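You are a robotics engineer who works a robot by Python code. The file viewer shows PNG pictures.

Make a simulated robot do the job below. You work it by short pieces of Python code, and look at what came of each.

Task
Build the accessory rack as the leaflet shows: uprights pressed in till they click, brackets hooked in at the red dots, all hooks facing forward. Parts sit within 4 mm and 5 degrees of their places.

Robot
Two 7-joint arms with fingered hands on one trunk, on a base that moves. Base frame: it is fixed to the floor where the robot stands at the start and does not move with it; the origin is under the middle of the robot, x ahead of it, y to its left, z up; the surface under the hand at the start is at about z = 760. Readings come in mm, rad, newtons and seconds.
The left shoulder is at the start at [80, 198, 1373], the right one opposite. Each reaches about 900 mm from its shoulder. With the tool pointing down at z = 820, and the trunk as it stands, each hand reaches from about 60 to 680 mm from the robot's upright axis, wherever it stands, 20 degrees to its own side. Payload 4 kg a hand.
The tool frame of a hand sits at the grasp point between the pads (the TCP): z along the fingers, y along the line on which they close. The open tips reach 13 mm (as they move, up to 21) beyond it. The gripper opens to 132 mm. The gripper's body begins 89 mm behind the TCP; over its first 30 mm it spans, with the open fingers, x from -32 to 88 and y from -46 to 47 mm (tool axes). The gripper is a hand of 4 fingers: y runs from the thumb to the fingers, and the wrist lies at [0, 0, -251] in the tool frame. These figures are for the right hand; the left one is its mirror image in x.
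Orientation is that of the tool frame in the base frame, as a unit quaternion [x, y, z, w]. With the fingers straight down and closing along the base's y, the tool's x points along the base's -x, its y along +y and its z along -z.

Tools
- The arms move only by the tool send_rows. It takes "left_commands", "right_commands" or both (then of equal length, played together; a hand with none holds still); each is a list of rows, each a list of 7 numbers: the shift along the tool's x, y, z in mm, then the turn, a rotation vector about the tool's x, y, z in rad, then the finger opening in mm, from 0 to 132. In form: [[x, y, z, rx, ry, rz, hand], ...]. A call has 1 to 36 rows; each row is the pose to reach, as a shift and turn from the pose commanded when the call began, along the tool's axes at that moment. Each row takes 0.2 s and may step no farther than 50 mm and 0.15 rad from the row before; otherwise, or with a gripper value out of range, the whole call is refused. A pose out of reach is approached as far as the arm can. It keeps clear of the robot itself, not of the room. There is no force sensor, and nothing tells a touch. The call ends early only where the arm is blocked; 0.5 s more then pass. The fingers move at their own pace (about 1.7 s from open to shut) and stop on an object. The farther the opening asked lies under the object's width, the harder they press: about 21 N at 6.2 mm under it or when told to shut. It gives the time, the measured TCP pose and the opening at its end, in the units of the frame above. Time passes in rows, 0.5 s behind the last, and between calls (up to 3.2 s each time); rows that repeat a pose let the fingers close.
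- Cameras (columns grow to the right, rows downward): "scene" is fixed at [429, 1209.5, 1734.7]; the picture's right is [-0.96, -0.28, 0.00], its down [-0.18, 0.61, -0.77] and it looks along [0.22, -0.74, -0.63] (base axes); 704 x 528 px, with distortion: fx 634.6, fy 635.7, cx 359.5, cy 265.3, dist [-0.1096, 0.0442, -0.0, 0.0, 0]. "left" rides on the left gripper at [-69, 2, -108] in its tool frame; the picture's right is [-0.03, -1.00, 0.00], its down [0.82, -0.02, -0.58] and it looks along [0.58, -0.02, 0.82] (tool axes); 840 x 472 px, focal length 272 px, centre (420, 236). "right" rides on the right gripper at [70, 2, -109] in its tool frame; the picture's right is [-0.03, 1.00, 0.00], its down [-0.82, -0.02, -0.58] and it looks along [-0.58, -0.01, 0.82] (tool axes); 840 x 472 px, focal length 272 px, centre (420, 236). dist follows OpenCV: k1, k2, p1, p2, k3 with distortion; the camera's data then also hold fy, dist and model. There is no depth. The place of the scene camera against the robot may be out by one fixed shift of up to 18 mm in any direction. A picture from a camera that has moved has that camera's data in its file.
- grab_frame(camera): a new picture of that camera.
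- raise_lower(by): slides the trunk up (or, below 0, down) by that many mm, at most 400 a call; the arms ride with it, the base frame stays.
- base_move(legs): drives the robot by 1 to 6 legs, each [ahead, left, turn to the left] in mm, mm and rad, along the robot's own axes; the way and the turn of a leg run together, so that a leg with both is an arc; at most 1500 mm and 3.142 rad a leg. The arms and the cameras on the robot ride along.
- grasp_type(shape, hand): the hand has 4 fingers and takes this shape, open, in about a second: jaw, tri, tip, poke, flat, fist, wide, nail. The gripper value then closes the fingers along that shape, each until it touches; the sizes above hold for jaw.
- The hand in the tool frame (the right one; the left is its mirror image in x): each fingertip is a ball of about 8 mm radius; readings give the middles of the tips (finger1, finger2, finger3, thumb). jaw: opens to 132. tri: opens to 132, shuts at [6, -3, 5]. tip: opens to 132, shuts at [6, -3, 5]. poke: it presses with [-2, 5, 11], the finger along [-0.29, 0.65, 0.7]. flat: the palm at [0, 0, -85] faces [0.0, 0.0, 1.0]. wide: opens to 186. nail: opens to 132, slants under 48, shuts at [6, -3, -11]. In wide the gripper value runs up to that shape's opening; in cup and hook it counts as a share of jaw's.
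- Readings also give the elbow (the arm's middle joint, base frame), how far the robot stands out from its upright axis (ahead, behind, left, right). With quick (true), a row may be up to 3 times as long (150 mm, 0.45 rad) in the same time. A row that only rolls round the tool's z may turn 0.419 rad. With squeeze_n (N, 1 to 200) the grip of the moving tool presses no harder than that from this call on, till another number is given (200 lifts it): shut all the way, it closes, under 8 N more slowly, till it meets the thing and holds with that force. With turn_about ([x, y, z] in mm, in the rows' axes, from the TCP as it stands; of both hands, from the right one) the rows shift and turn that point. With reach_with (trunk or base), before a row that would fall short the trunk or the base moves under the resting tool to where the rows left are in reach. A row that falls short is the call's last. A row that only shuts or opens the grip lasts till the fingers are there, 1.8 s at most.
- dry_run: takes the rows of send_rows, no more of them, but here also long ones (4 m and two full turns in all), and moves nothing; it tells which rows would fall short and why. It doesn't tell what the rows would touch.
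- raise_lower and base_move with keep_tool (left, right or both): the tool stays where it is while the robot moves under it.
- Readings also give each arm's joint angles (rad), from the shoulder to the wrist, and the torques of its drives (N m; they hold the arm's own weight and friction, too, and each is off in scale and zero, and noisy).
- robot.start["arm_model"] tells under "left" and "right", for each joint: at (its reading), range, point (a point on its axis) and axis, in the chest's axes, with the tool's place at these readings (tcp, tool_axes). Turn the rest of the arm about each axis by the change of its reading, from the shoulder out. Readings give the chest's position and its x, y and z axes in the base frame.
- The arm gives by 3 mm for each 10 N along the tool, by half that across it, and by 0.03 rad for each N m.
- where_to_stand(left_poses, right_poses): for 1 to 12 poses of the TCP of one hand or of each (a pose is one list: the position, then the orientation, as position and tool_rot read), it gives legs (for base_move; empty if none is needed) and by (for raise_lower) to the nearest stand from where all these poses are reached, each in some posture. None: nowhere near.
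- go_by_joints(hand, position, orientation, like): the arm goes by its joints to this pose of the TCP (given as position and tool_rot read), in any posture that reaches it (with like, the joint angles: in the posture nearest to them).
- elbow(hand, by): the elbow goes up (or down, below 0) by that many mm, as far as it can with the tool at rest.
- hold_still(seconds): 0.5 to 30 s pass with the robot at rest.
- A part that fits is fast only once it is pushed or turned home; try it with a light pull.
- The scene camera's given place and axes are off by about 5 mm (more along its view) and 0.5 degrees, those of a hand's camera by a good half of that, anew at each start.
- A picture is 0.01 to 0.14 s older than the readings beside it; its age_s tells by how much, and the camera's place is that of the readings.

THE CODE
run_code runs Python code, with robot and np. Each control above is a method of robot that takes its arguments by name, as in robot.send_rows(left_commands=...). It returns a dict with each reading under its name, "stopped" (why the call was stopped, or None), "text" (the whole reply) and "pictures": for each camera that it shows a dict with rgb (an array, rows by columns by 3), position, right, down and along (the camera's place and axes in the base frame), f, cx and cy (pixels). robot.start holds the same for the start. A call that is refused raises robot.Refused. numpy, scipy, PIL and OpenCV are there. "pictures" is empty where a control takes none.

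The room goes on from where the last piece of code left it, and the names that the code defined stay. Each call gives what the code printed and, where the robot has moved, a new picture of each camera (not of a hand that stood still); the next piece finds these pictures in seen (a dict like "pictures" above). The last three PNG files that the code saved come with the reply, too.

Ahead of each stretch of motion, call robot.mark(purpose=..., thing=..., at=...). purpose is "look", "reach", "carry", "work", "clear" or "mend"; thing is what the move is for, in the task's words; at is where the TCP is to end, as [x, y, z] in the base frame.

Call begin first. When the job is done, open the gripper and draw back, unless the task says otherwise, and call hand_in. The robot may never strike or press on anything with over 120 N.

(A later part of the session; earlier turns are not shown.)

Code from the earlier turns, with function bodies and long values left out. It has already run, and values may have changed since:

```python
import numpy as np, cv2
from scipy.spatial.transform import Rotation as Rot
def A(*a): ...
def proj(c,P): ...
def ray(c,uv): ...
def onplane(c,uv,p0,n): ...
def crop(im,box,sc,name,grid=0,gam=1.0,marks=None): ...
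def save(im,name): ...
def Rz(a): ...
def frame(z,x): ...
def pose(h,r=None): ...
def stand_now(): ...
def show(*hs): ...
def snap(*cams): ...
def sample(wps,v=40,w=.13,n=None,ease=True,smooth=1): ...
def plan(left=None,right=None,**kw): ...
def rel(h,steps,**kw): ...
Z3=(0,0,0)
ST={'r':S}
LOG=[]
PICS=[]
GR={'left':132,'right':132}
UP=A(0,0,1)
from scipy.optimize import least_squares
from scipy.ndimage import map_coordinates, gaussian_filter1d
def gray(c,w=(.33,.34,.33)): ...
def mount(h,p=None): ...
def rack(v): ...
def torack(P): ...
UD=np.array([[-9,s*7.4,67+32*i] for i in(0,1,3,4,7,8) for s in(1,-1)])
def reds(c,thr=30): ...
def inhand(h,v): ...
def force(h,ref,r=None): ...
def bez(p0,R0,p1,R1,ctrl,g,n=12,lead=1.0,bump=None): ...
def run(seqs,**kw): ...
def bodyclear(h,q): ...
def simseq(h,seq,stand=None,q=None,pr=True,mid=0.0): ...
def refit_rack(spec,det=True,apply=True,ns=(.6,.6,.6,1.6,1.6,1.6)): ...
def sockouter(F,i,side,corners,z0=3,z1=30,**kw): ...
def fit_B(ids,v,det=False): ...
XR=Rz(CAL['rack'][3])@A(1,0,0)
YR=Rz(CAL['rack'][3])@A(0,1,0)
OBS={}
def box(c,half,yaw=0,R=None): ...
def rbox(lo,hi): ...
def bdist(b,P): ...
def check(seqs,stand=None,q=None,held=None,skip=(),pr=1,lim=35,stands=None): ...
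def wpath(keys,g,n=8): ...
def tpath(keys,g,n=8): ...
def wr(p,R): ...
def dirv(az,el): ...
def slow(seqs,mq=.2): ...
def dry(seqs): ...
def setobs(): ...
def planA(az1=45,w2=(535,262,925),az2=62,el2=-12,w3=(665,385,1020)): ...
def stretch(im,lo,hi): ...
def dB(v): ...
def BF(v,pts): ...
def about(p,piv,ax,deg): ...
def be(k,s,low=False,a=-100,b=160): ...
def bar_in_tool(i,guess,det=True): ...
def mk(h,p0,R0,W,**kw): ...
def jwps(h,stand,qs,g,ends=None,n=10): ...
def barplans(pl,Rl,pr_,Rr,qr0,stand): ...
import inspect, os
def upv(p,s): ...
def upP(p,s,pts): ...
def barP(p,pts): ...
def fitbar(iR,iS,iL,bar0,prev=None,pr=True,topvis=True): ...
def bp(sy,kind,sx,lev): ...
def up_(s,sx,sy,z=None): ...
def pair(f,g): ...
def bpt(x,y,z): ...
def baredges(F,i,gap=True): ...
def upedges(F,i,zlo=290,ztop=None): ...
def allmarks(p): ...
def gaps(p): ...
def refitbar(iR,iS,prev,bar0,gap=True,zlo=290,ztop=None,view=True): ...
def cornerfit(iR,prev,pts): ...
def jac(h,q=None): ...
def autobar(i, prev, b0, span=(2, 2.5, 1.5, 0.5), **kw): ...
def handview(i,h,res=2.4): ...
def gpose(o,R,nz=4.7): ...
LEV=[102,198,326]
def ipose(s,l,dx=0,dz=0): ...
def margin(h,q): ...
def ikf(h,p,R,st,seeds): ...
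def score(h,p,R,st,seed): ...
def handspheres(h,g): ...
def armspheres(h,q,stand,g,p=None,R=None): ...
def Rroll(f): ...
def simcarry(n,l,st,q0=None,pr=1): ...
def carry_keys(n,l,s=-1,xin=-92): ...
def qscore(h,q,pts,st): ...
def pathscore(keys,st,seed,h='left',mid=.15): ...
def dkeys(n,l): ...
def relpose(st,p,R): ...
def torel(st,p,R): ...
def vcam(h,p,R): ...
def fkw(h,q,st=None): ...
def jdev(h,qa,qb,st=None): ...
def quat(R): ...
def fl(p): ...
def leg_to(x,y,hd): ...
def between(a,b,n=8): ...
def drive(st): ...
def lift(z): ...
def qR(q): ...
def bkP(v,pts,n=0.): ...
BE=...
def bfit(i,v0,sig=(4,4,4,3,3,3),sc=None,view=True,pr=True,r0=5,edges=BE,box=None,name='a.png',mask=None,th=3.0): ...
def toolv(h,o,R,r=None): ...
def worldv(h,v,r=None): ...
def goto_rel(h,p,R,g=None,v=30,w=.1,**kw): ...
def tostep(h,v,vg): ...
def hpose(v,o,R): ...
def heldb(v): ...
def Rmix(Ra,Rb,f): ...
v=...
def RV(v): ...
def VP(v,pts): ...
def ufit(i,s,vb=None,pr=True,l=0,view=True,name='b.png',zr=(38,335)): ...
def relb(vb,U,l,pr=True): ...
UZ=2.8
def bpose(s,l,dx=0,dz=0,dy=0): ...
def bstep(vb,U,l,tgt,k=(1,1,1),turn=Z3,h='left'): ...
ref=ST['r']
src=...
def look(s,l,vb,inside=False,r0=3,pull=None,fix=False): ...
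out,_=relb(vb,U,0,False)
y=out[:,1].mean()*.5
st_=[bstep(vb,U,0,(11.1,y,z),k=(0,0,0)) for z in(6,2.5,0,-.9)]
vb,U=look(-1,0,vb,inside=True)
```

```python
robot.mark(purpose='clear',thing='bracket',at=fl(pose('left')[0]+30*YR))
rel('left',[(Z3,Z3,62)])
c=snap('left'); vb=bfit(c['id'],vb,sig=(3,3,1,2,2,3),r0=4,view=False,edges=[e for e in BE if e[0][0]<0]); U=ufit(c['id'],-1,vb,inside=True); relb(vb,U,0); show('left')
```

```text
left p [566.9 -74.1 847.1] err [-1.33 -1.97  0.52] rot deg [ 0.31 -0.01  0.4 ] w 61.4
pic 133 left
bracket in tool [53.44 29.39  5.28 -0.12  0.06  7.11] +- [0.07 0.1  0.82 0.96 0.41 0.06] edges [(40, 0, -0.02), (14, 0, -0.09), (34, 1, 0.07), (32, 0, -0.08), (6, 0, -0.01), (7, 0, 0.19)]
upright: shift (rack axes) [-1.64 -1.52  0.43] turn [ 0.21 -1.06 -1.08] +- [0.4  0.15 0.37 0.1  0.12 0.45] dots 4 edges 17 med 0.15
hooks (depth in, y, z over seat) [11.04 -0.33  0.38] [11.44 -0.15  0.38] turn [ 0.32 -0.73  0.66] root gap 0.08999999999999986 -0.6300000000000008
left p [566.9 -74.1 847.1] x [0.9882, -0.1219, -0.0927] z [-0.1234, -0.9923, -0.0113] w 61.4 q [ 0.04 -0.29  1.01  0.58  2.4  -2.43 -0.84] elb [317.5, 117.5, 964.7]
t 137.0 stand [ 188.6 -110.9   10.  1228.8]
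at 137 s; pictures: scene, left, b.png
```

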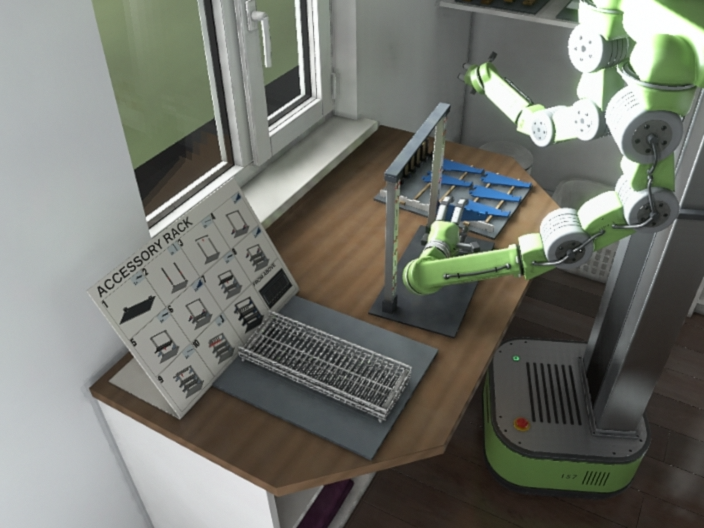

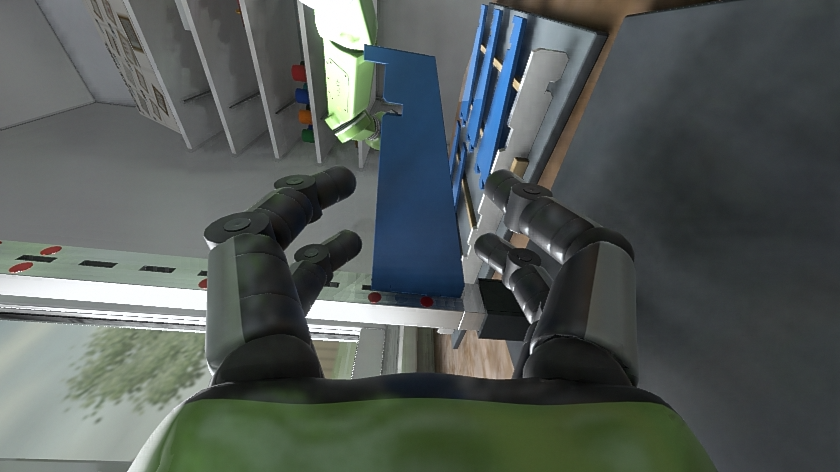

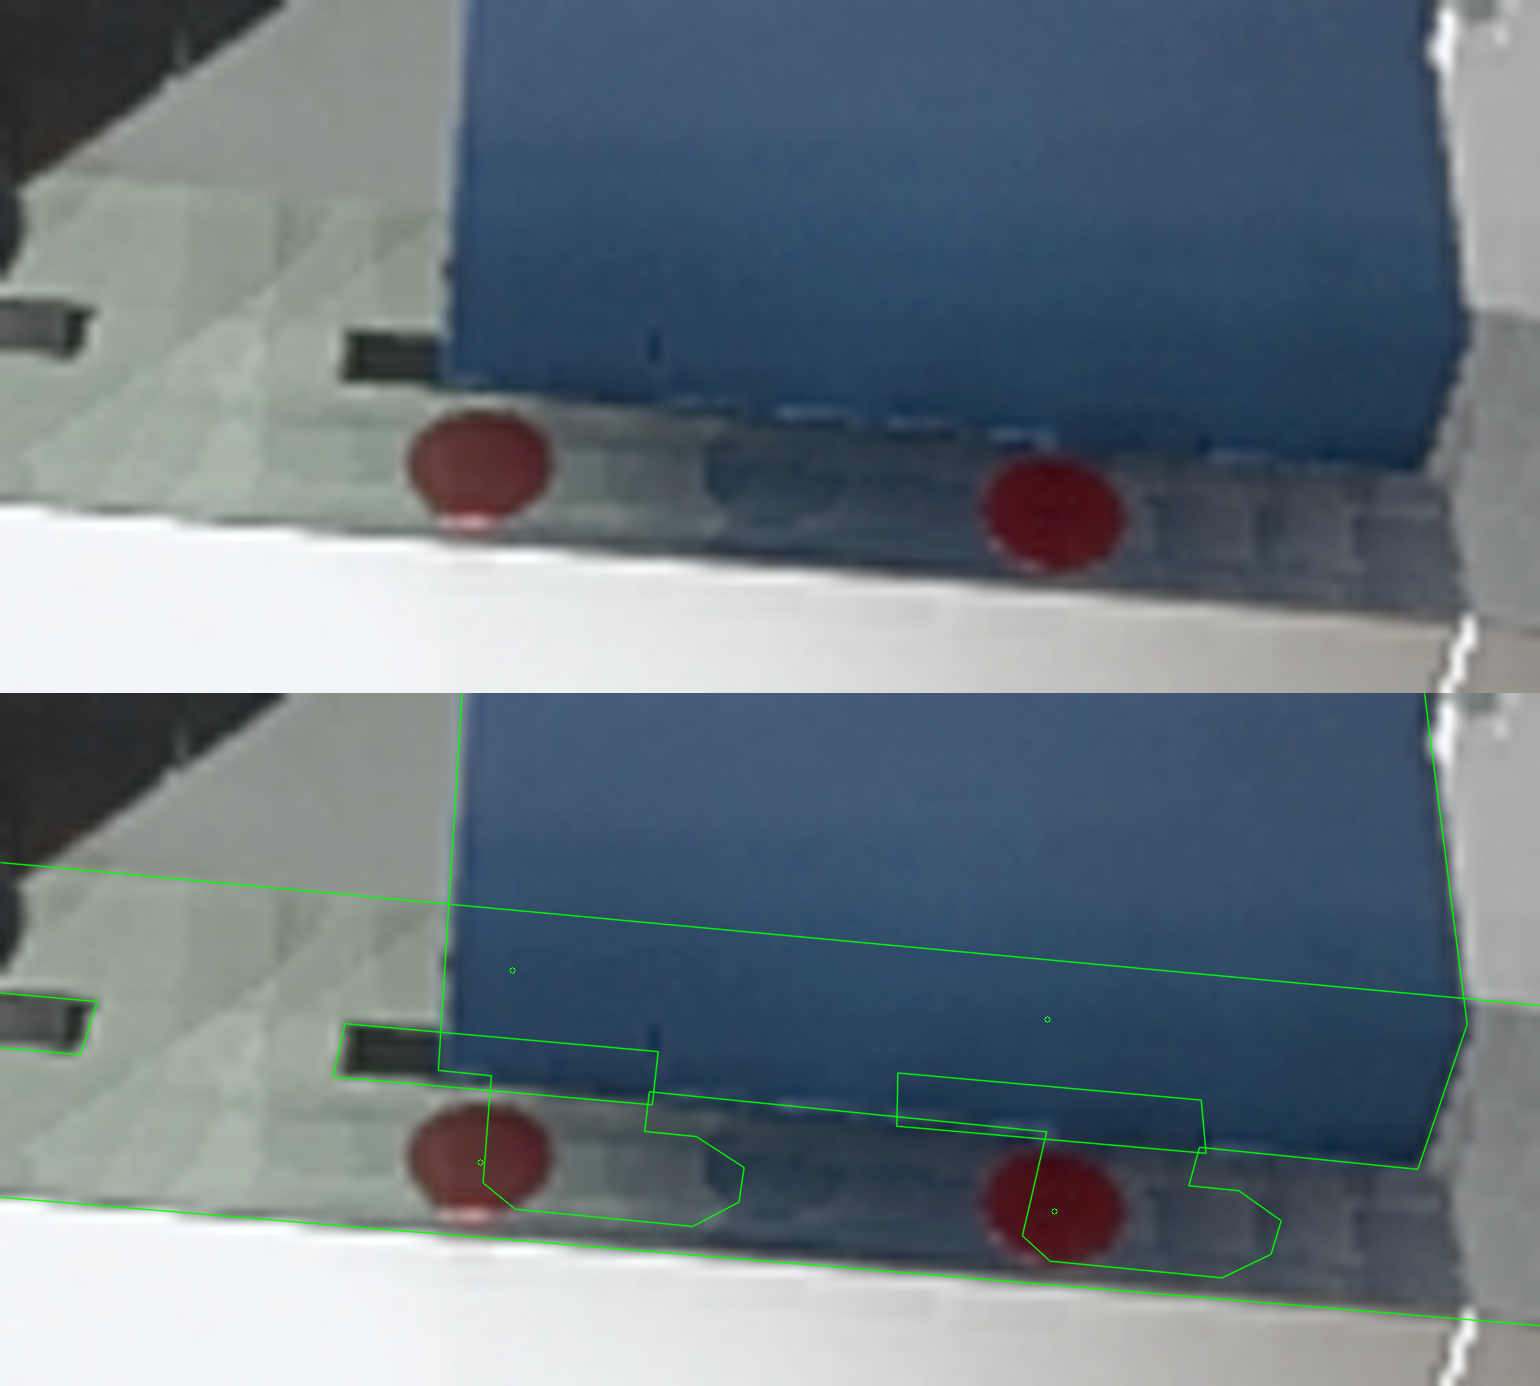

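```python
for k in range(6,12): print(k,LOG[k]['time_s'],LOG[k]['left_position'],force('left',LOG[7],LOG[k]))
for k in range(19,27): print(k,LOG[k]['time_s'],LOG[k]['left_position'],force('left',LOG[22],LOG[k]))
print([(c['id'],c['name'],c['read']['time_s']) for c in PICS[12:64]])
a=crop(PICS[133],(400,265,540,345),9,None,grid=10,gam=.6); b=crop(PICS[128],(400,275,540,355),9,None,grid=10,gam=.6); save(np.vstack([a,b]),'a.png')
```

```text
6 21.7 [624.9, -84.1, 911.6] [ 1.4 -0.2 -1.1 -0.  -0.2 -0.1]
7 22.9 [625.0, -85.2, 899.4] [0. 0. 0. 0. 0. 0.]
8 24.3 [623.0, -85.3, 876.3] [-0.2 -5.  -9.4 -0.1 -0.3  0.7]
9 25.1 [624.5, -85.0, 875.2] [ -1.7  -7.8 -21.8  -0.1  -0.1   0.5]
10 26.0 [624.5, -84.7, 877.4] [-1.5  1.4 10.3  0.  -0.2  0.4]
11 27.4 [624.1, -86.9, 877.0] [-0.8 -1.  -2.9  0.  -0.2  0.4]
19 41.2 [715.1, 351.4, 870.2] [17.   5.5  3.3 -0.9  1.6  0.2]
20 47.3 [658.0, 213.6, 932.0] [-0.1 -0.5  0.5 -0.1  0.  -0. ]
21 48.2 [660.0, 212.2, 914.1] [ 0.1 -1.1  0.7 -0.   0.1  0.2]
22 49.4 [659.6, 213.2, 901.6] [0. 0. 0. 0. 0. 0.]
23 51.1 [660.5, 212.4, 877.9] [  1.4   0.8 -14.9  -0.1   0.   -0. ]
24 52.3 [661.2, 211.2, 878.4] [-1.   0.9  5.7 -0.1  0.1  0.1]
25 54.7 [632.0, 215.2, 882.7] [-0.7 -0.4 -2.6 -0.  -0.2  0. ]
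26 61.3 [769.9, 549.3, 866.5] [18.2 14.2  9.5 -2.3  2.7  0.1]
[(12, 'scene', 13.6), (13, 'scene', 20.7), (14, 'left', 20.7), (15, 'right', 20.7), (16, 'scene', 21.7), (17, 'left', 21.7), (18, 'right', 21.7), (19, 'scene', 22.9), (20, 'left', 22.9), (21, 'right', 22.9), (22, 'scene', 24.3), (23, 'left', 24.3), (24, 'right', 24.3), (25, 'scene', 25.1), (26, 'left', 25.1), (27, 'right', 25.1), (28, 'scene', 26.0), (29, 'left', 26.0), (30, 'right', 26.0), (31, 'scene', 30.7), (32, 'left', 30.7), (33, 'right', 30.7), (34, 'scene', 32.1), (35, 'left', 32.1), (36, 'right', 32.1), (37, 'scene', 34.6), (38, 'left', 34.6), (39, 'right', 34.6), (40, 'left', 36.2), (41, 'scene', 38.4), (42, 'left', 38.4), (43, 'right', 38.4), (44, 'scene', 39.2), (45, 'left', 39.2), (46, 'right', 39.2), (47, 'scene', 39.9), (48, 'scene', 47.3), (49, 'left', 47.3), (50, 'right', 47.3), (51, 'scene', 48.2), (52, 'left', 48.2), (53, 'right', 48.2), (54, 'scene', 49.4), (55, 'left', 49.4), (56, 'right', 49.4), (57, 'scene', 51.1), (58, 'left', 51.1), (59, 'right', 51.1), (60, 'scene', 52.3), (61, 'left', 52.3), (62, 'right', 52.3), (63, 'scene', 61.3)]
at 137 s; pictures: a.png
```

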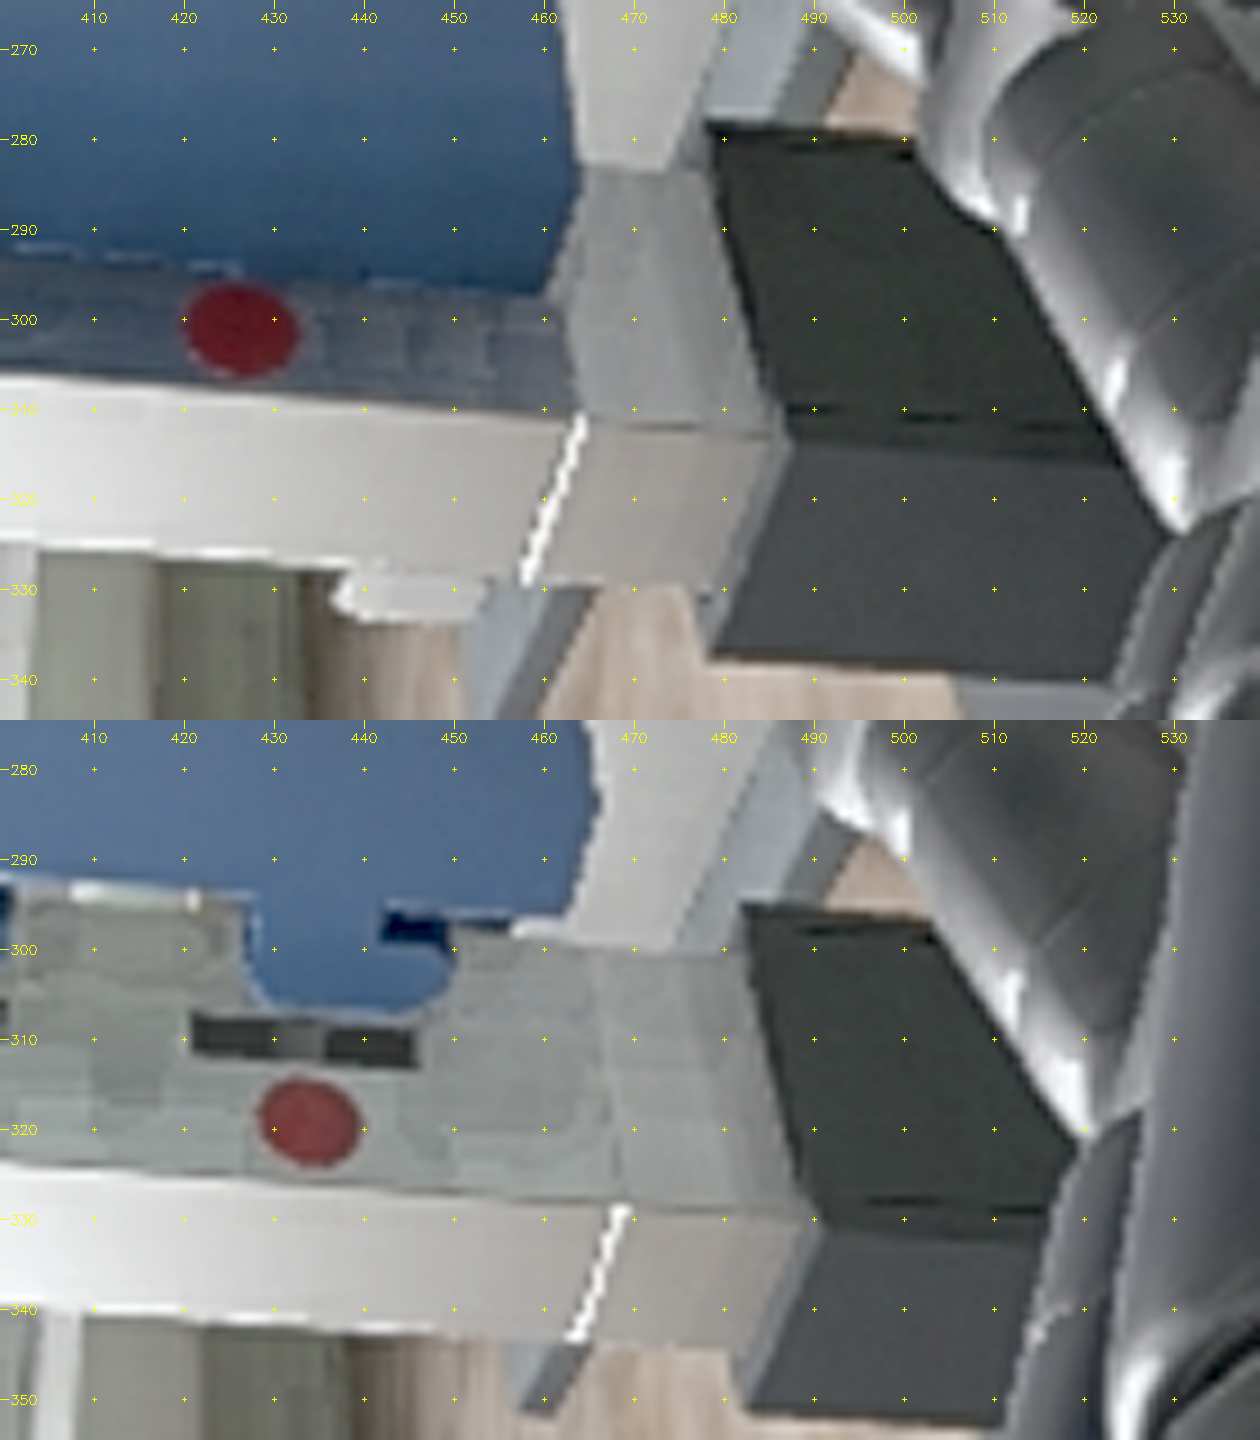

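```python
def inU_(U,uv,axis,val):
    M=mount('left'); t,R=U; P=onplane(M,uv,t+R[:,axis]*val,R[:,axis]); return (P-t)@R
U133=ufit(133,-1,vb,inside=True,view=False)
for uv,ax_,val in(((487.5,313.3),0,-12.2),((477.8,277.8),0,-12.2),((478.5,337.3),1,15.7),((464.5,311),0,-9)): print(inU_(U133,uv,ax_,val))
U128=ufit(128,-1,v,view=False)
for uv,ax_,val in(((490.8,331),0,-12.2),((481.8,294.7),0,-12.2),((482.5,351.5),1,15.7)): print(inU_(U128,uv,ax_,val))
ims=[]
for i in(23,26,58,61): ims.append(cv2.resize(PICS[i]['rgb'],None,fx=1,fy=1))
save(np.vstack([np.hstack(ims[:2]),np.hstack(ims[2:])]),'a.png')
```

```text
upright: shift (rack axes) [-1.64 -1.52  0.43] turn [ 0.21 -1.06 -1.08] +- [0.4  0.15 0.37 0.1  0.12 0.45] dots 4 edges 17 med 0.15
[-12.2   15.05  30.68]
[-12.2  -14.84  31.06]
[11.19 15.7  30.07]
[-9.   12.11 43.6 ]
upright: shift (rack axes) [0.2  0.46 0.2 ] turn [ 0.11 -0.13 -0.18] +- [0.34 0.1  0.29 0.07 0.09 0.37] dots 6 edges 27 med 0.2
[-12.2   15.63  30.44]
[-12.2  -15.21  30.58]
[11.61 15.7  29.84]
at 137 s; pictures: a.png
```

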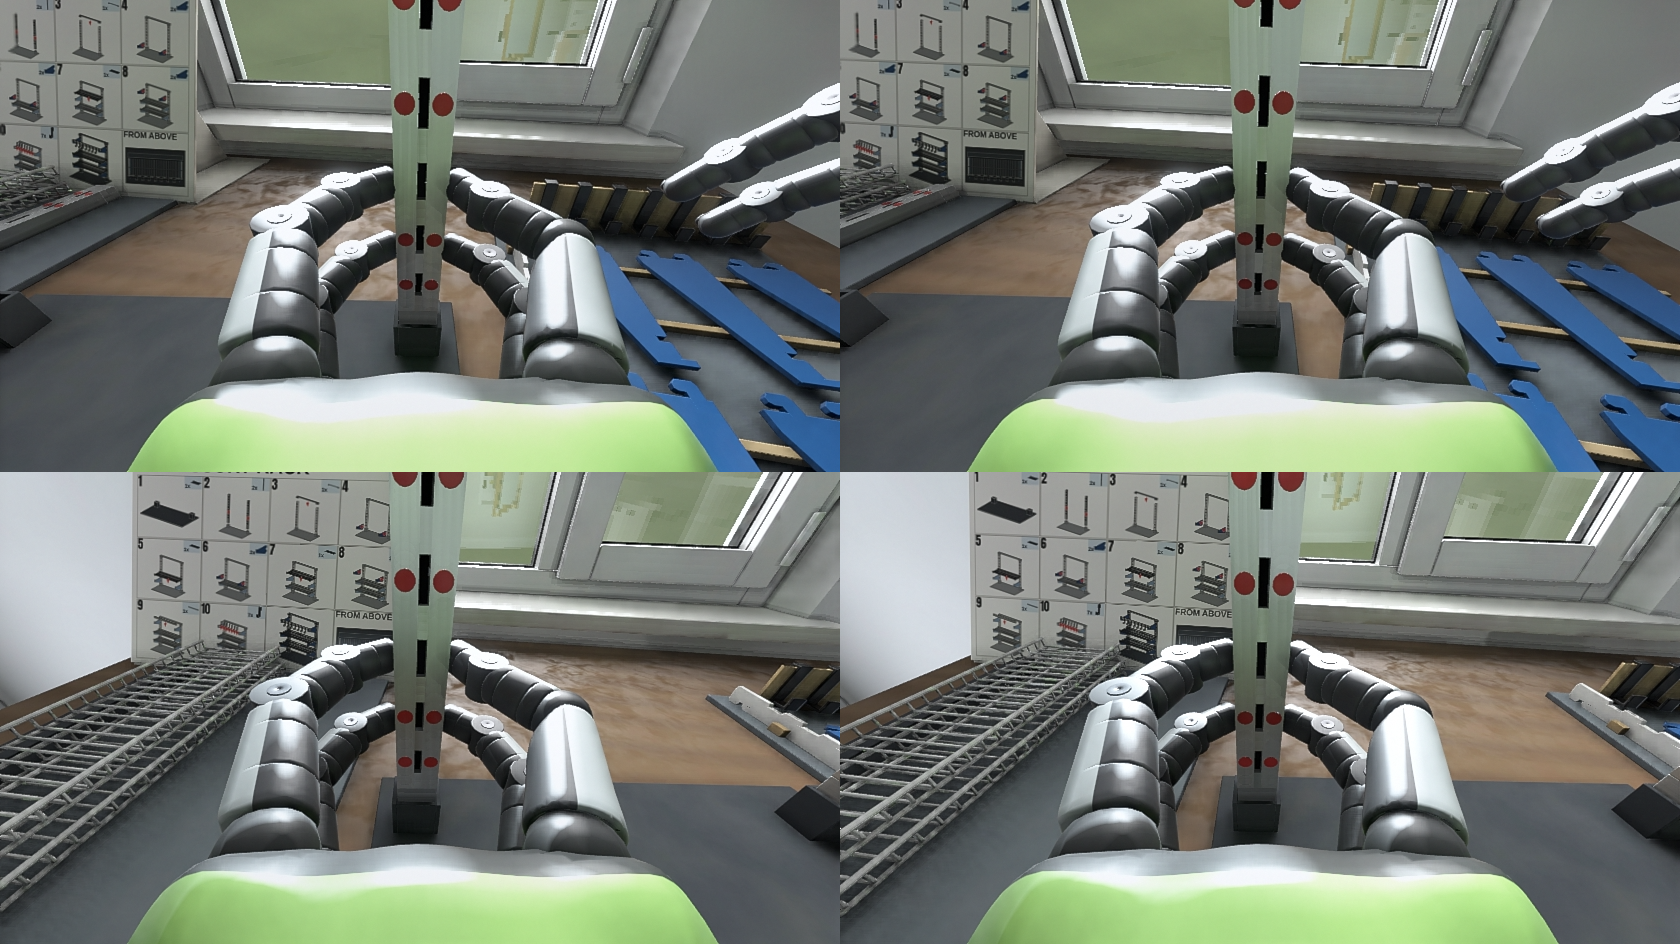

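```python
a=crop(PICS[14],(370,230,470,380),6,None,grid=10,gam=.6); b=crop(PICS[49],(370,230,470,380),6,None,grid=10,gam=.6); c_=crop(PICS[26],(370,230,470,380),6,None,grid=10,gam=.6)
save(np.hstack([a,b,c_]),'a.png')
a=crop(PICS[5],(480,100,550,170),9,None,grid=10,gam=.45); b=crop(PICS[8],(365,165,435,235),9,None,grid=10,gam=.45); c_=crop(PICS[5],(740,125,830,195),9,None,grid=10,gam=.45)
save(np.hstack([a,b,c_]),'b.png')
for i in(14,15,17,18,49,50): print(i,PICS[i]['name'],np.round(PICS[i]['position']))
save(np.vstack([np.hstack([PICS[i]['rgb'] for i in p]) for p in((15,24),(4,7))]),'c.png')
```

```text
14 left [ 517.  -73. 1006.]
15 right [ 526. -350.  931.]
17 left [516. -73. 981.]
18 right [ 526. -350.  931.]
49 left [ 550.  226. 1000.]
50 right [ 675. -355.  952.]
at 137 s; pictures: a.png, c.png
```

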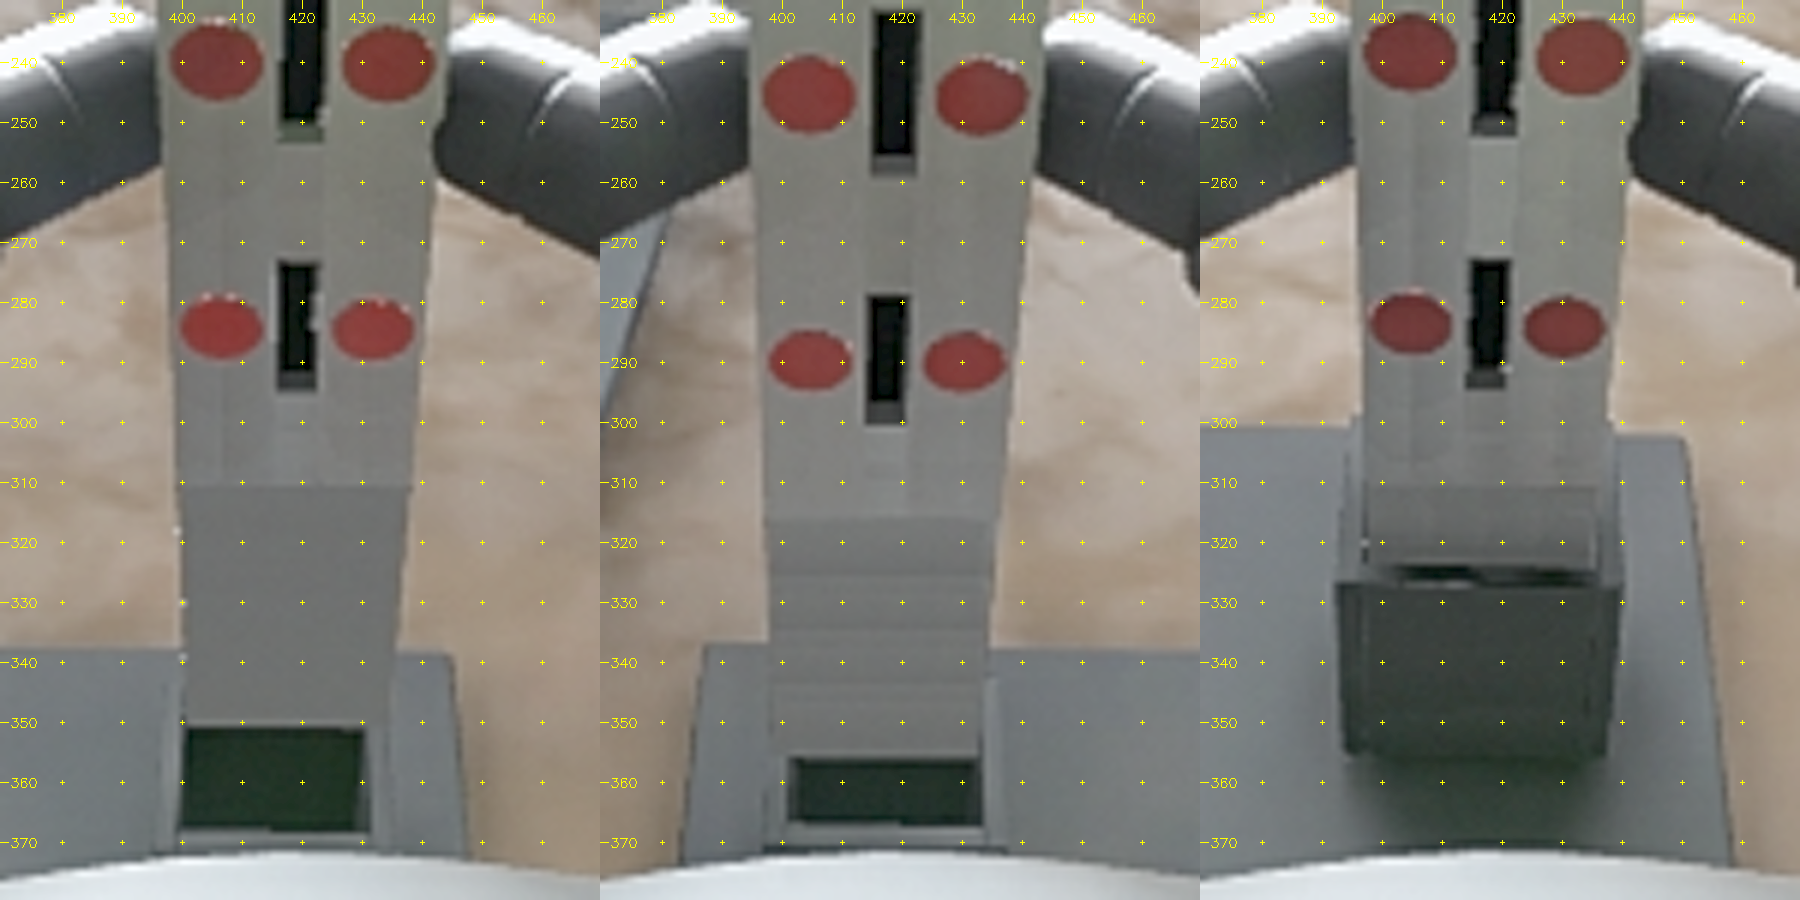

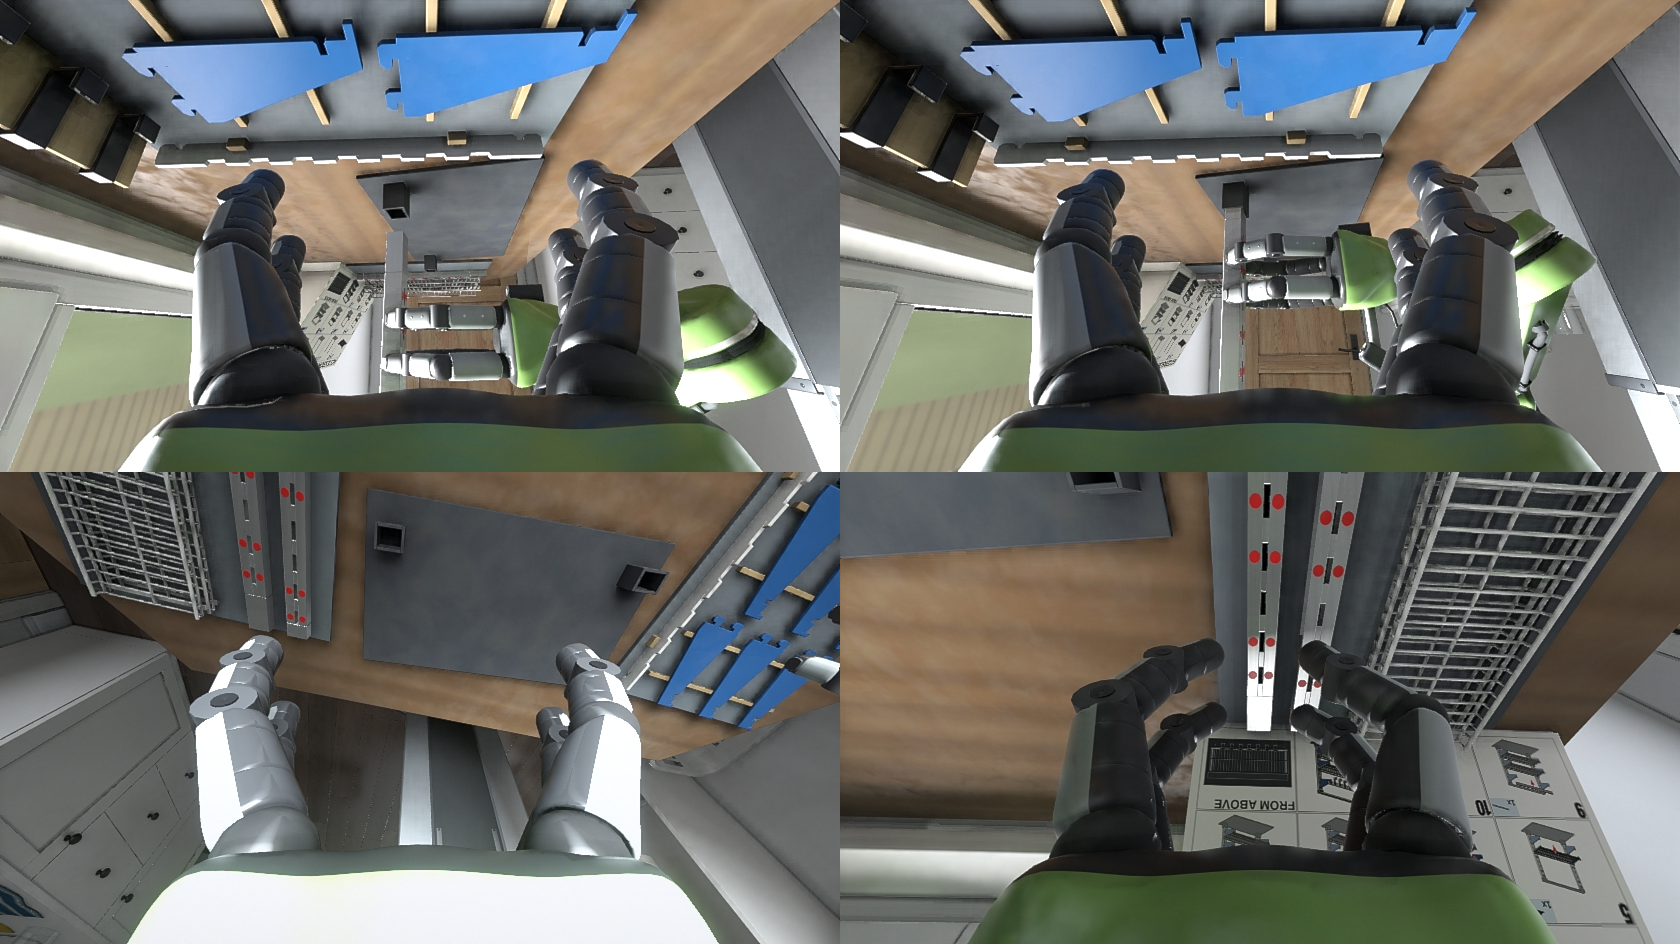

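```python
def updots(i,guess):
    M=mount('left'); d=reds(PICS[i]); d=d[(np.abs(d[:,0]-422)<35)&(d[:,2]>40)&(d[:,1]>20)]
    R0=np.array([[0,0,1],[0,-1,0],[-1,0,0.]]).T; R0=np.array([[0,0,-1],[0,-1,0],[-1,0,0]],float); R0=np.c_[A(0,0,1),A(0,1,0),A(-1,0,0)]
    P=lambda x,pts:np.array(pts,float)@(Rot.from_rotvec(np.radians(x[3:6])).as_matrix()@R0).T+x[:3]
    x=A(guess)
    for it in range(3):
        uv=proj(M,P(x,UD)); J=[np.argmin(np.linalg.norm(uv-q[:2],axis=1)) for q in d]
        s=least_squares(lambda x:np.r_[np.ravel(proj(M,P(x,UD[J]))-d[:,:2])/.2,x[3:]/3],x); x=s.x
    print(i,x,len(d),np.abs(s.fun).max().round(1))
    return x[:3],Rot.from_rotvec(np.radians(x[3:6])).as_matrix()@R0
U14=updots(14,[110,0,6,0,0,0]); print('bottom',inU_(U14,(417,350.7),0,-9),'seam',inU_(U14,(418,311),0,-9))
U49=updots(49,[113,0,6,0,0,0]); print('bottom',inU_(U49,(417,355.8),0,-9),'seam',inU_(U49,(418,316),0,-9))
U26=updots(26,[110,0,6,0,0,0]); print('rim',inU_(U26,(416,327.2),0,-12.2),'base',inU_(U26,(416,355.8),0,-12.2))
a=crop(PICS[4],(355,30,425,100),9,None,grid=10,gam=.4); b=crop(PICS[5],(480,100,550,170),9,None,grid=10,gam=.4); c_=crop(PICS[61],(380,300,450,370),9,None,grid=10,gam=.5)
save(np.hstack([a,b,c_]),'a.png'); print(PICS[4]['position'],PICS[5]['position'])
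```

```text
14 [110.11  -1.35   8.08   0.22   0.4   -0.44] 6 0.8
bottom [-9.    0.46 -0.17] seam [-9.    0.3  43.41]
49 [111.93   0.3    4.87  -0.49   0.81   0.1 ] 6 0.9
bottom [-9.   -1.13  0.32] seam [-9.   -0.87 43.89]
26 [109.19   0.27   6.91   0.6    0.93   0.18] 6 0.9
rim [-12.2    0.08  31.47] base [-12.2   -0.56  -0.54]
[ 681.2  178.9 1130. ] [ 554.1 -176.1 1071.7]
at 137 s; pictures: a.png
```

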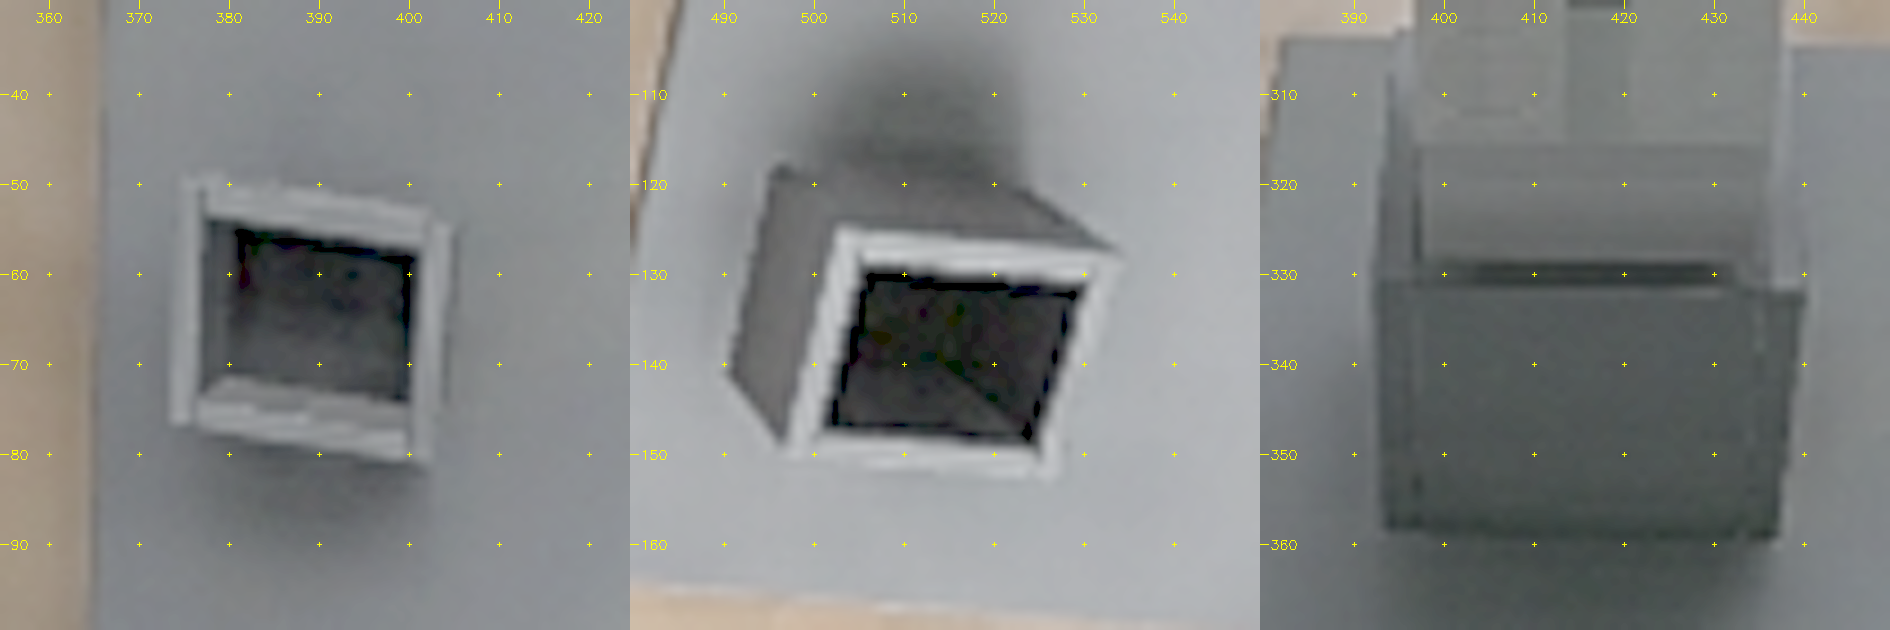

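```python
print('now, socket foot corner',inU_(U133,(523,340.2),1,15.4),inU_(U133,(478.5,337.3),1,15.4))
def rowedge(i,x0,x1,y0,y1,sign):
    g=gray(PICS[i])[y0:y1,x0:x1].mean(1); d=sign*np.gradient(gaussian_filter1d(g,.6)); k=np.argmax(d[1:-1])+1; return y0+k+.5*(d[k-1]-d[k+1])/(d[k-1]-2*d[k]+d[k+1])
for i,gx,ys in((23,110,(322,332,351,361)),(26,110,(322,332,351,361)),(29,110,(322,332,351,361)),(58,113,(327,337,355,364)),(61,113,(327,337,355,364))):
    U_=updots(i,[gx,0,6,0,0,0]); r1=rowedge(i,433,438,ys[0],ys[1],-1); r2=rowedge(i,405,425,ys[2],ys[3],1)
    print('   rim',r1.round(2),inU_(U_,(435,r1),0,-12)[2].round(2),'base',r2.round(2),inU_(U_,(415,r2),0,-12)[2].round(2))
ims=[crop(PICS[i],(380,275,450,365),5,None,grid=10,gam=.5) for i in(23,26,29,58,61)]
save(np.hstack(ims),'a.png')
a=crop(PICS[133],(470,300,540,350),12,None,grid=10,gam=.5); save(a,'b.png')
```

```text
now, socket foot corner [11.13 15.4  -0.07] [11.62 15.4  29.89]
23 [109.83  -0.32   7.3   -0.25   0.78  -0.05] 6 0.8
   rim 324.23 34.65 base 357.81 -3.39
26 [109.19   0.27   6.91   0.6    0.93   0.18] 6 0.9
   rim 324.39 34.5 base 357.73 -3.29
29 [110.62  -1.15   7.93   0.45   0.6   -0.36] 6 0.6
   rim 323.96 35.18 base 356.94 -2.53
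58 [111.33   0.64   3.49  -0.69   1.54   0.34] 6 0.5
   rim 332.72 31.86 base 362.28 -1.32
61 [111.98   0.34   5.72  -0.68   0.29   0.19] 6 0.4
   rim 331.61 31.75 base 359.87 -1.17
at 137 s; pictures: a.png, b.png
```

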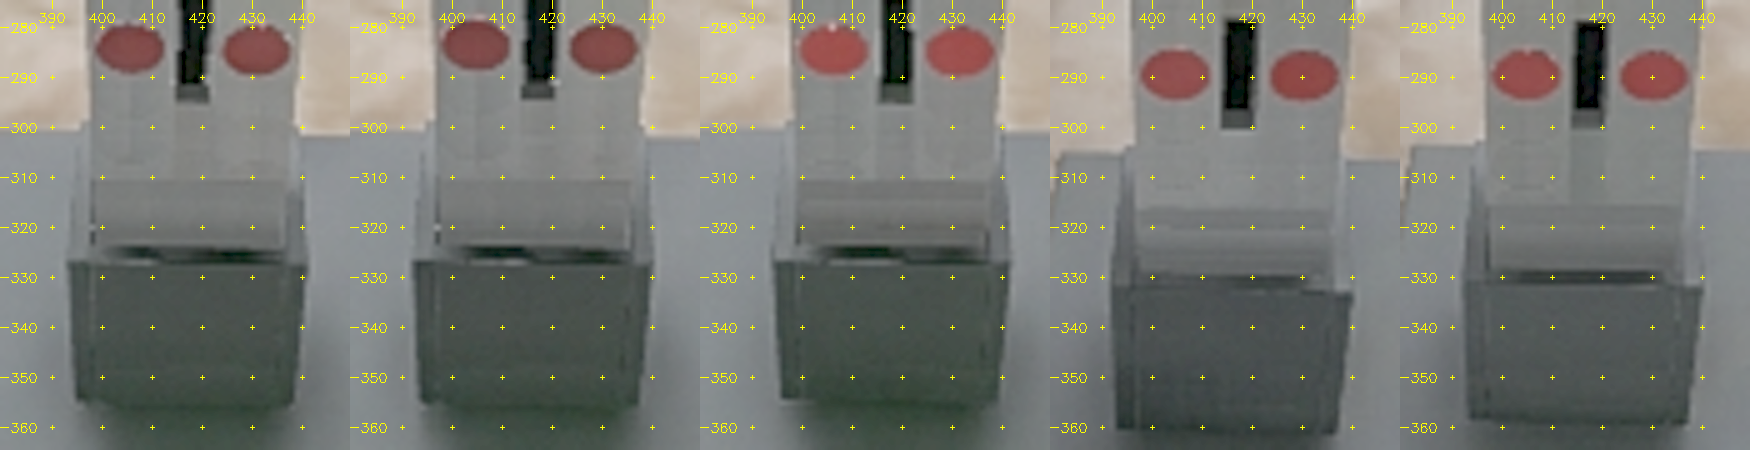

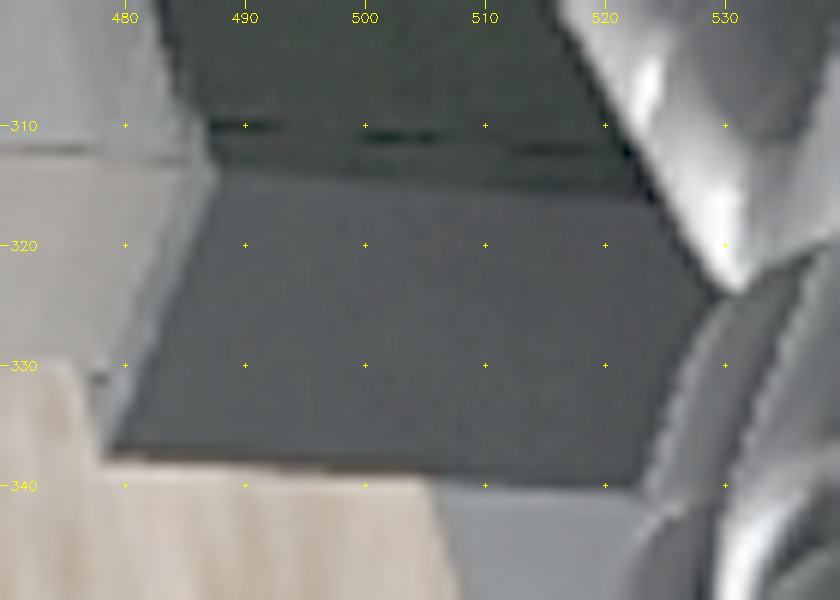

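```python
def addbr(s,l): OBS['br%d%d'%(s,l)]=rbox((-134,150*s-1.5,LEV[l]+UZ-40),(-9,150*s+1.5,LEV[l]+UZ+3))
addbr(-1,0); OBS['bar']=rbox((-14,-165.5,340),(12.6,165.5,357))
p0,R0=pose('left'); RP=frame(-UP,YR); pE=rack((-6,-262,97))
Rd=frame(-UP,XR)
keys=[(p0+34*YR,R0),(p0+50*YR-14*XR+45*UP,R0),(rack((-100,-165,165)),Rmix(R0,Rd,.15)),(rack((-125,-265,140)),Rz(12)@Rmix(R0,Rd,.55)),(rack((-95,-305,110)),Rz(50)@Rmix(R0,Rd,.92)),(pE,RP)]
Wp=tpath(keys,62); Wp=[(p,R,62 if k<16 else 132) for k,(p,R,g) in enumerate(Wp)]
sq=plan(left=[(keys[0][0],R0,62)]+Wp,v=42,w=.135); Q,info,W=check(sq,lim=30)
st1=stand_now()[:3]+(1419,)
check({},q=Q,stands=between(stand_now(),st1,4),lim=40)
pa=pE+[0,0,1419-stand_now()[3]]
s2=sample([(pa,RP,132),(rack((-3,-146,287)),RP,132),(rack((-3,-146,268)),RP,132),(rack((0,0,287)),RP,132),(rack((1,146,287)),RP,132),(rack((1,146,268)),RP,132)],v=30)
g0=GR['left']; check({'left':s2},stand=st1,q=Q,lim=30)
```

```text
left rows 23 {'err': 0.08, 'dq': 0.22, 'q6': 1.93, 'lim': 0.18} q [-0.83  0.03  1.45  0.33  0.81 -2.26  1.35]
  clear: left/column 5@3; left/wrist/upL 6@0; left/finger/br-10 8@3; left/finger/plate 19@0; left/wrist/sockL 23@0; left/finger/table 25@0; left/finger/upR 27@0; arms 45@(16, 'camera', 'elbow')
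  clear: left/forearm/bar 37@0; arms 129@(0, 'elbow', 'upper')
left rows 17 {'err': 0.02, 'dq': 0.07, 'q6': 2.27, 'lim': 0.46} q [ 0.08 -0.15  1.41  0.59  0.87 -2.35  0.51]
  clear: left/palm/bar -6@16; left/palm/upL 1@16; left/camera/bar 4@16; left/finger/bar 5@16; left/palm/upR 5@5; left/finger/upR 10@5; left/finger/upL 10@16; left/camera/upR 18@6; left/column 37@12; arms 137@(0, 'elbow', 'upper')
at 137 s; pictures: none, as the robot has not moved
```

```python
pr_=p0+22*YR-12*XR+2*UP
sq=plan(left=[(p0+14*YR-3*XR,R0,62),(pr_,R0,62)],v=12); Q,info,W=check(sq,lim=20)
check({},q=Q,stands=between(stand_now(),st1,5),lim=20)
pb=pr_+[0,0,1419-stand_now()[3]]
def toentry(pb,R0):
    keys=[(pb,R0),(rack((-88,-195,272)),Rmix(R0,Rd,.05)),(rack((-118,-290,282)),Rz(10)@Rmix(R0,Rd,.5)),(rack((-85,-310,288)),Rz(50)@Rmix(R0,Rd,.92)),(rack((-8,-250,288)),RP)]
    Wp=tpath(keys,62); return [(p,R,62 if k<8 else 132) for k,(p,R,g) in enumerate(Wp)]+[(rack((-4,-200,288)),RP,132),(rack((-4,-146,286)),RP,132)]
s2=sample([(pb,R0,62)]+toentry(pb,R0),v=42,w=.135); Q2,_,_=check({'left':s2},stand=st1,q=Q,lim=30)
```

```text
left rows 4 {'err': 0.07, 'dq': 0.04, 'q6': 2.45, 'lim': 0.31} q [ 0.1  -0.32  1.05  0.56  2.47 -2.55 -0.76]
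  clear: left/finger/br-10 2@0; left/wrist/upL 13@0; left/finger/plate 19@0; left/column 31@3; arms 209@(3, 'upper', 'upper')
  clear: left/finger/br-10 11@1; left/wrist/upL 18@0; arms 209@(0, 'upper', 'upper')
left rows 24 {'err': 0.08, 'dq': 0.19, 'q6': 1.7, 'lim': 0.43} q [-0.6  -0.25  1.63  0.45  0.85 -2.32  1.16]
  clear: left/finger/bar 10@23; left/palm/bar 12@23; left/finger/upR 17@23; left/palm/upR 19@23; left/column 21@0; left/wrist/upL 29@0; arms 44@(14, 'camera', 'elbow')
at 137 s; pictures: none, as the robot has not moved
```

```python
run(sq); c0=snap('left')
robot.mark(purpose='reach',thing='right upright',at=fl(rack((-4,-146,286))))
lift(1419); pb,Rb=pose('left')
s2=plan(left=toentry(pb,Rb),v=42,w=.135); Q2,info,W=check(s2,lim=30)
if W[('left','column')][0]>15 and min(v[0] for v in W.values())>6 and dry(s2):
    run(s2); show('left'); cs=snap('scene','left')
```

```text
left err [0.48 2.16 0.  ] rot deg [0.01 0.08 0.08] w 61.6
pic 134 left
left rows 24 {'err': 0.08, 'dq': 0.19, 'q6': 1.69, 'lim': 0.43} q [-0.6  -0.25  1.63  0.46  0.86 -2.32  1.16]
  clear: left/finger/bar 10@23; left/palm/bar 12@23; left/finger/upR 17@23; left/palm/upR 19@23; left/column 21@0; left/wrist/upL 28@0; arms 44@(14, 'camera', 'elbow')
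DRY ['every row is in reach']
left err [ 1.37 -1.16  3.26] rot deg [-0.16  0.01 -0.03] w 131.1
left p [ 629.1  -81.7 1055.5] x [0.1158, 0.9933, -0.0028] z [-0.0002, -0.0028, -1.0] w 131.1 q [-0.6  -0.24  1.57  0.56  0.93 -2.41  1.23] elb [354.3, 40.7, 1245.1]
t 147.6 stand [ 191.  -111.5   10.  1415.7]
pic 135 scene
pic 136 left
at 148 s; pictures: scene, right, left
```

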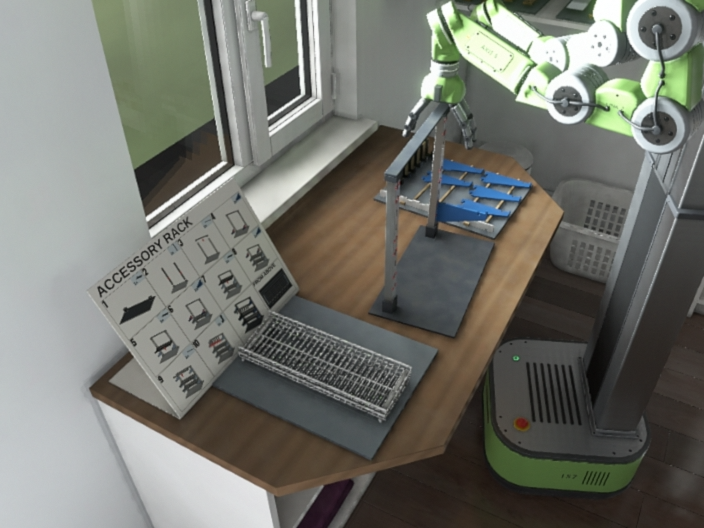

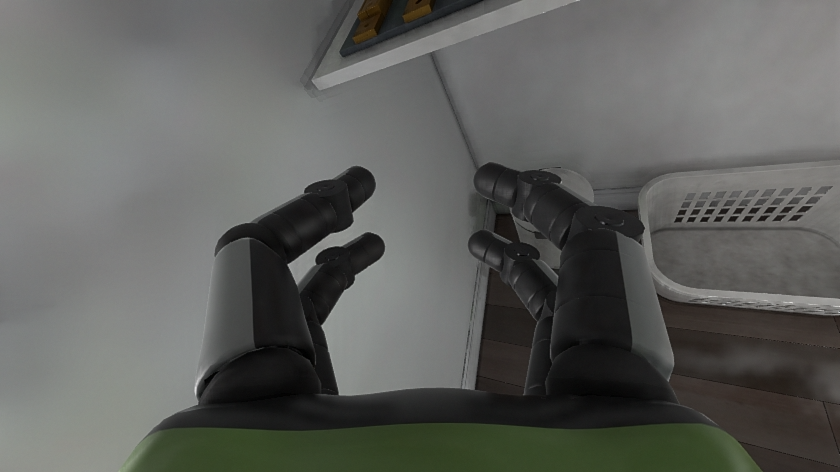

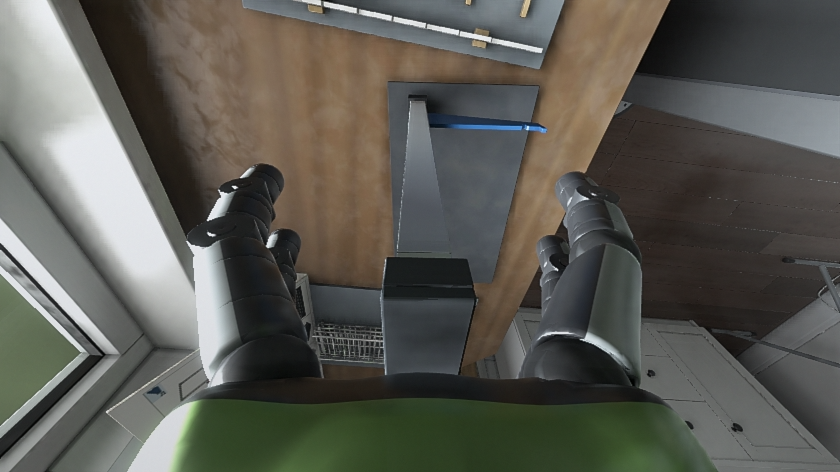

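```python
M=mount('left'); a_,b_=ray(M,(382,297.3)),ray(M,(476.3,299)); dep=25.1/np.linalg.norm(a_/(a_@M['along'])-b_/(b_@M['along'])); P=M['position']+dep*(a_/(a_@M['along'])+b_/(b_@M['along']))/2; print('bar end top, tool frame',P)
p,T=pose('left'); print(torack(p+T@P))
gap=P[2]+85; ref=ST['r']; lat=T@A(P[0]+17,P[1],0); print(gap,lat)
robot.mark(purpose='work',thing='right upright',at=fl(p+lat-gap*UP))
rel('left',[(lat-(gap-6)*UP,Z3,132)]+[(lat-(gap+z)*UP,Z3,132) for z in(-1,2,5)]); print(force('left',ref))
cs=snap('scene','left')
```

```text
bar end top, tool frame [-16.53  -2.19 -64.56]
[  -4.71 -163.34  353.87]
20.437269450149444 [-2.12  0.72 -0.  ]
left p [ 626.5  -81.7 1030.5] err [ 0.88 -1.89  3.7 ] rot deg [-0.17 -0.15 -0.03] w 131.1
[-2.4  2.3 -6.9 -0.3 -0.3  0.1]
pic 137 scene
pic 138 left
at 149 s; pictures: scene, left
```

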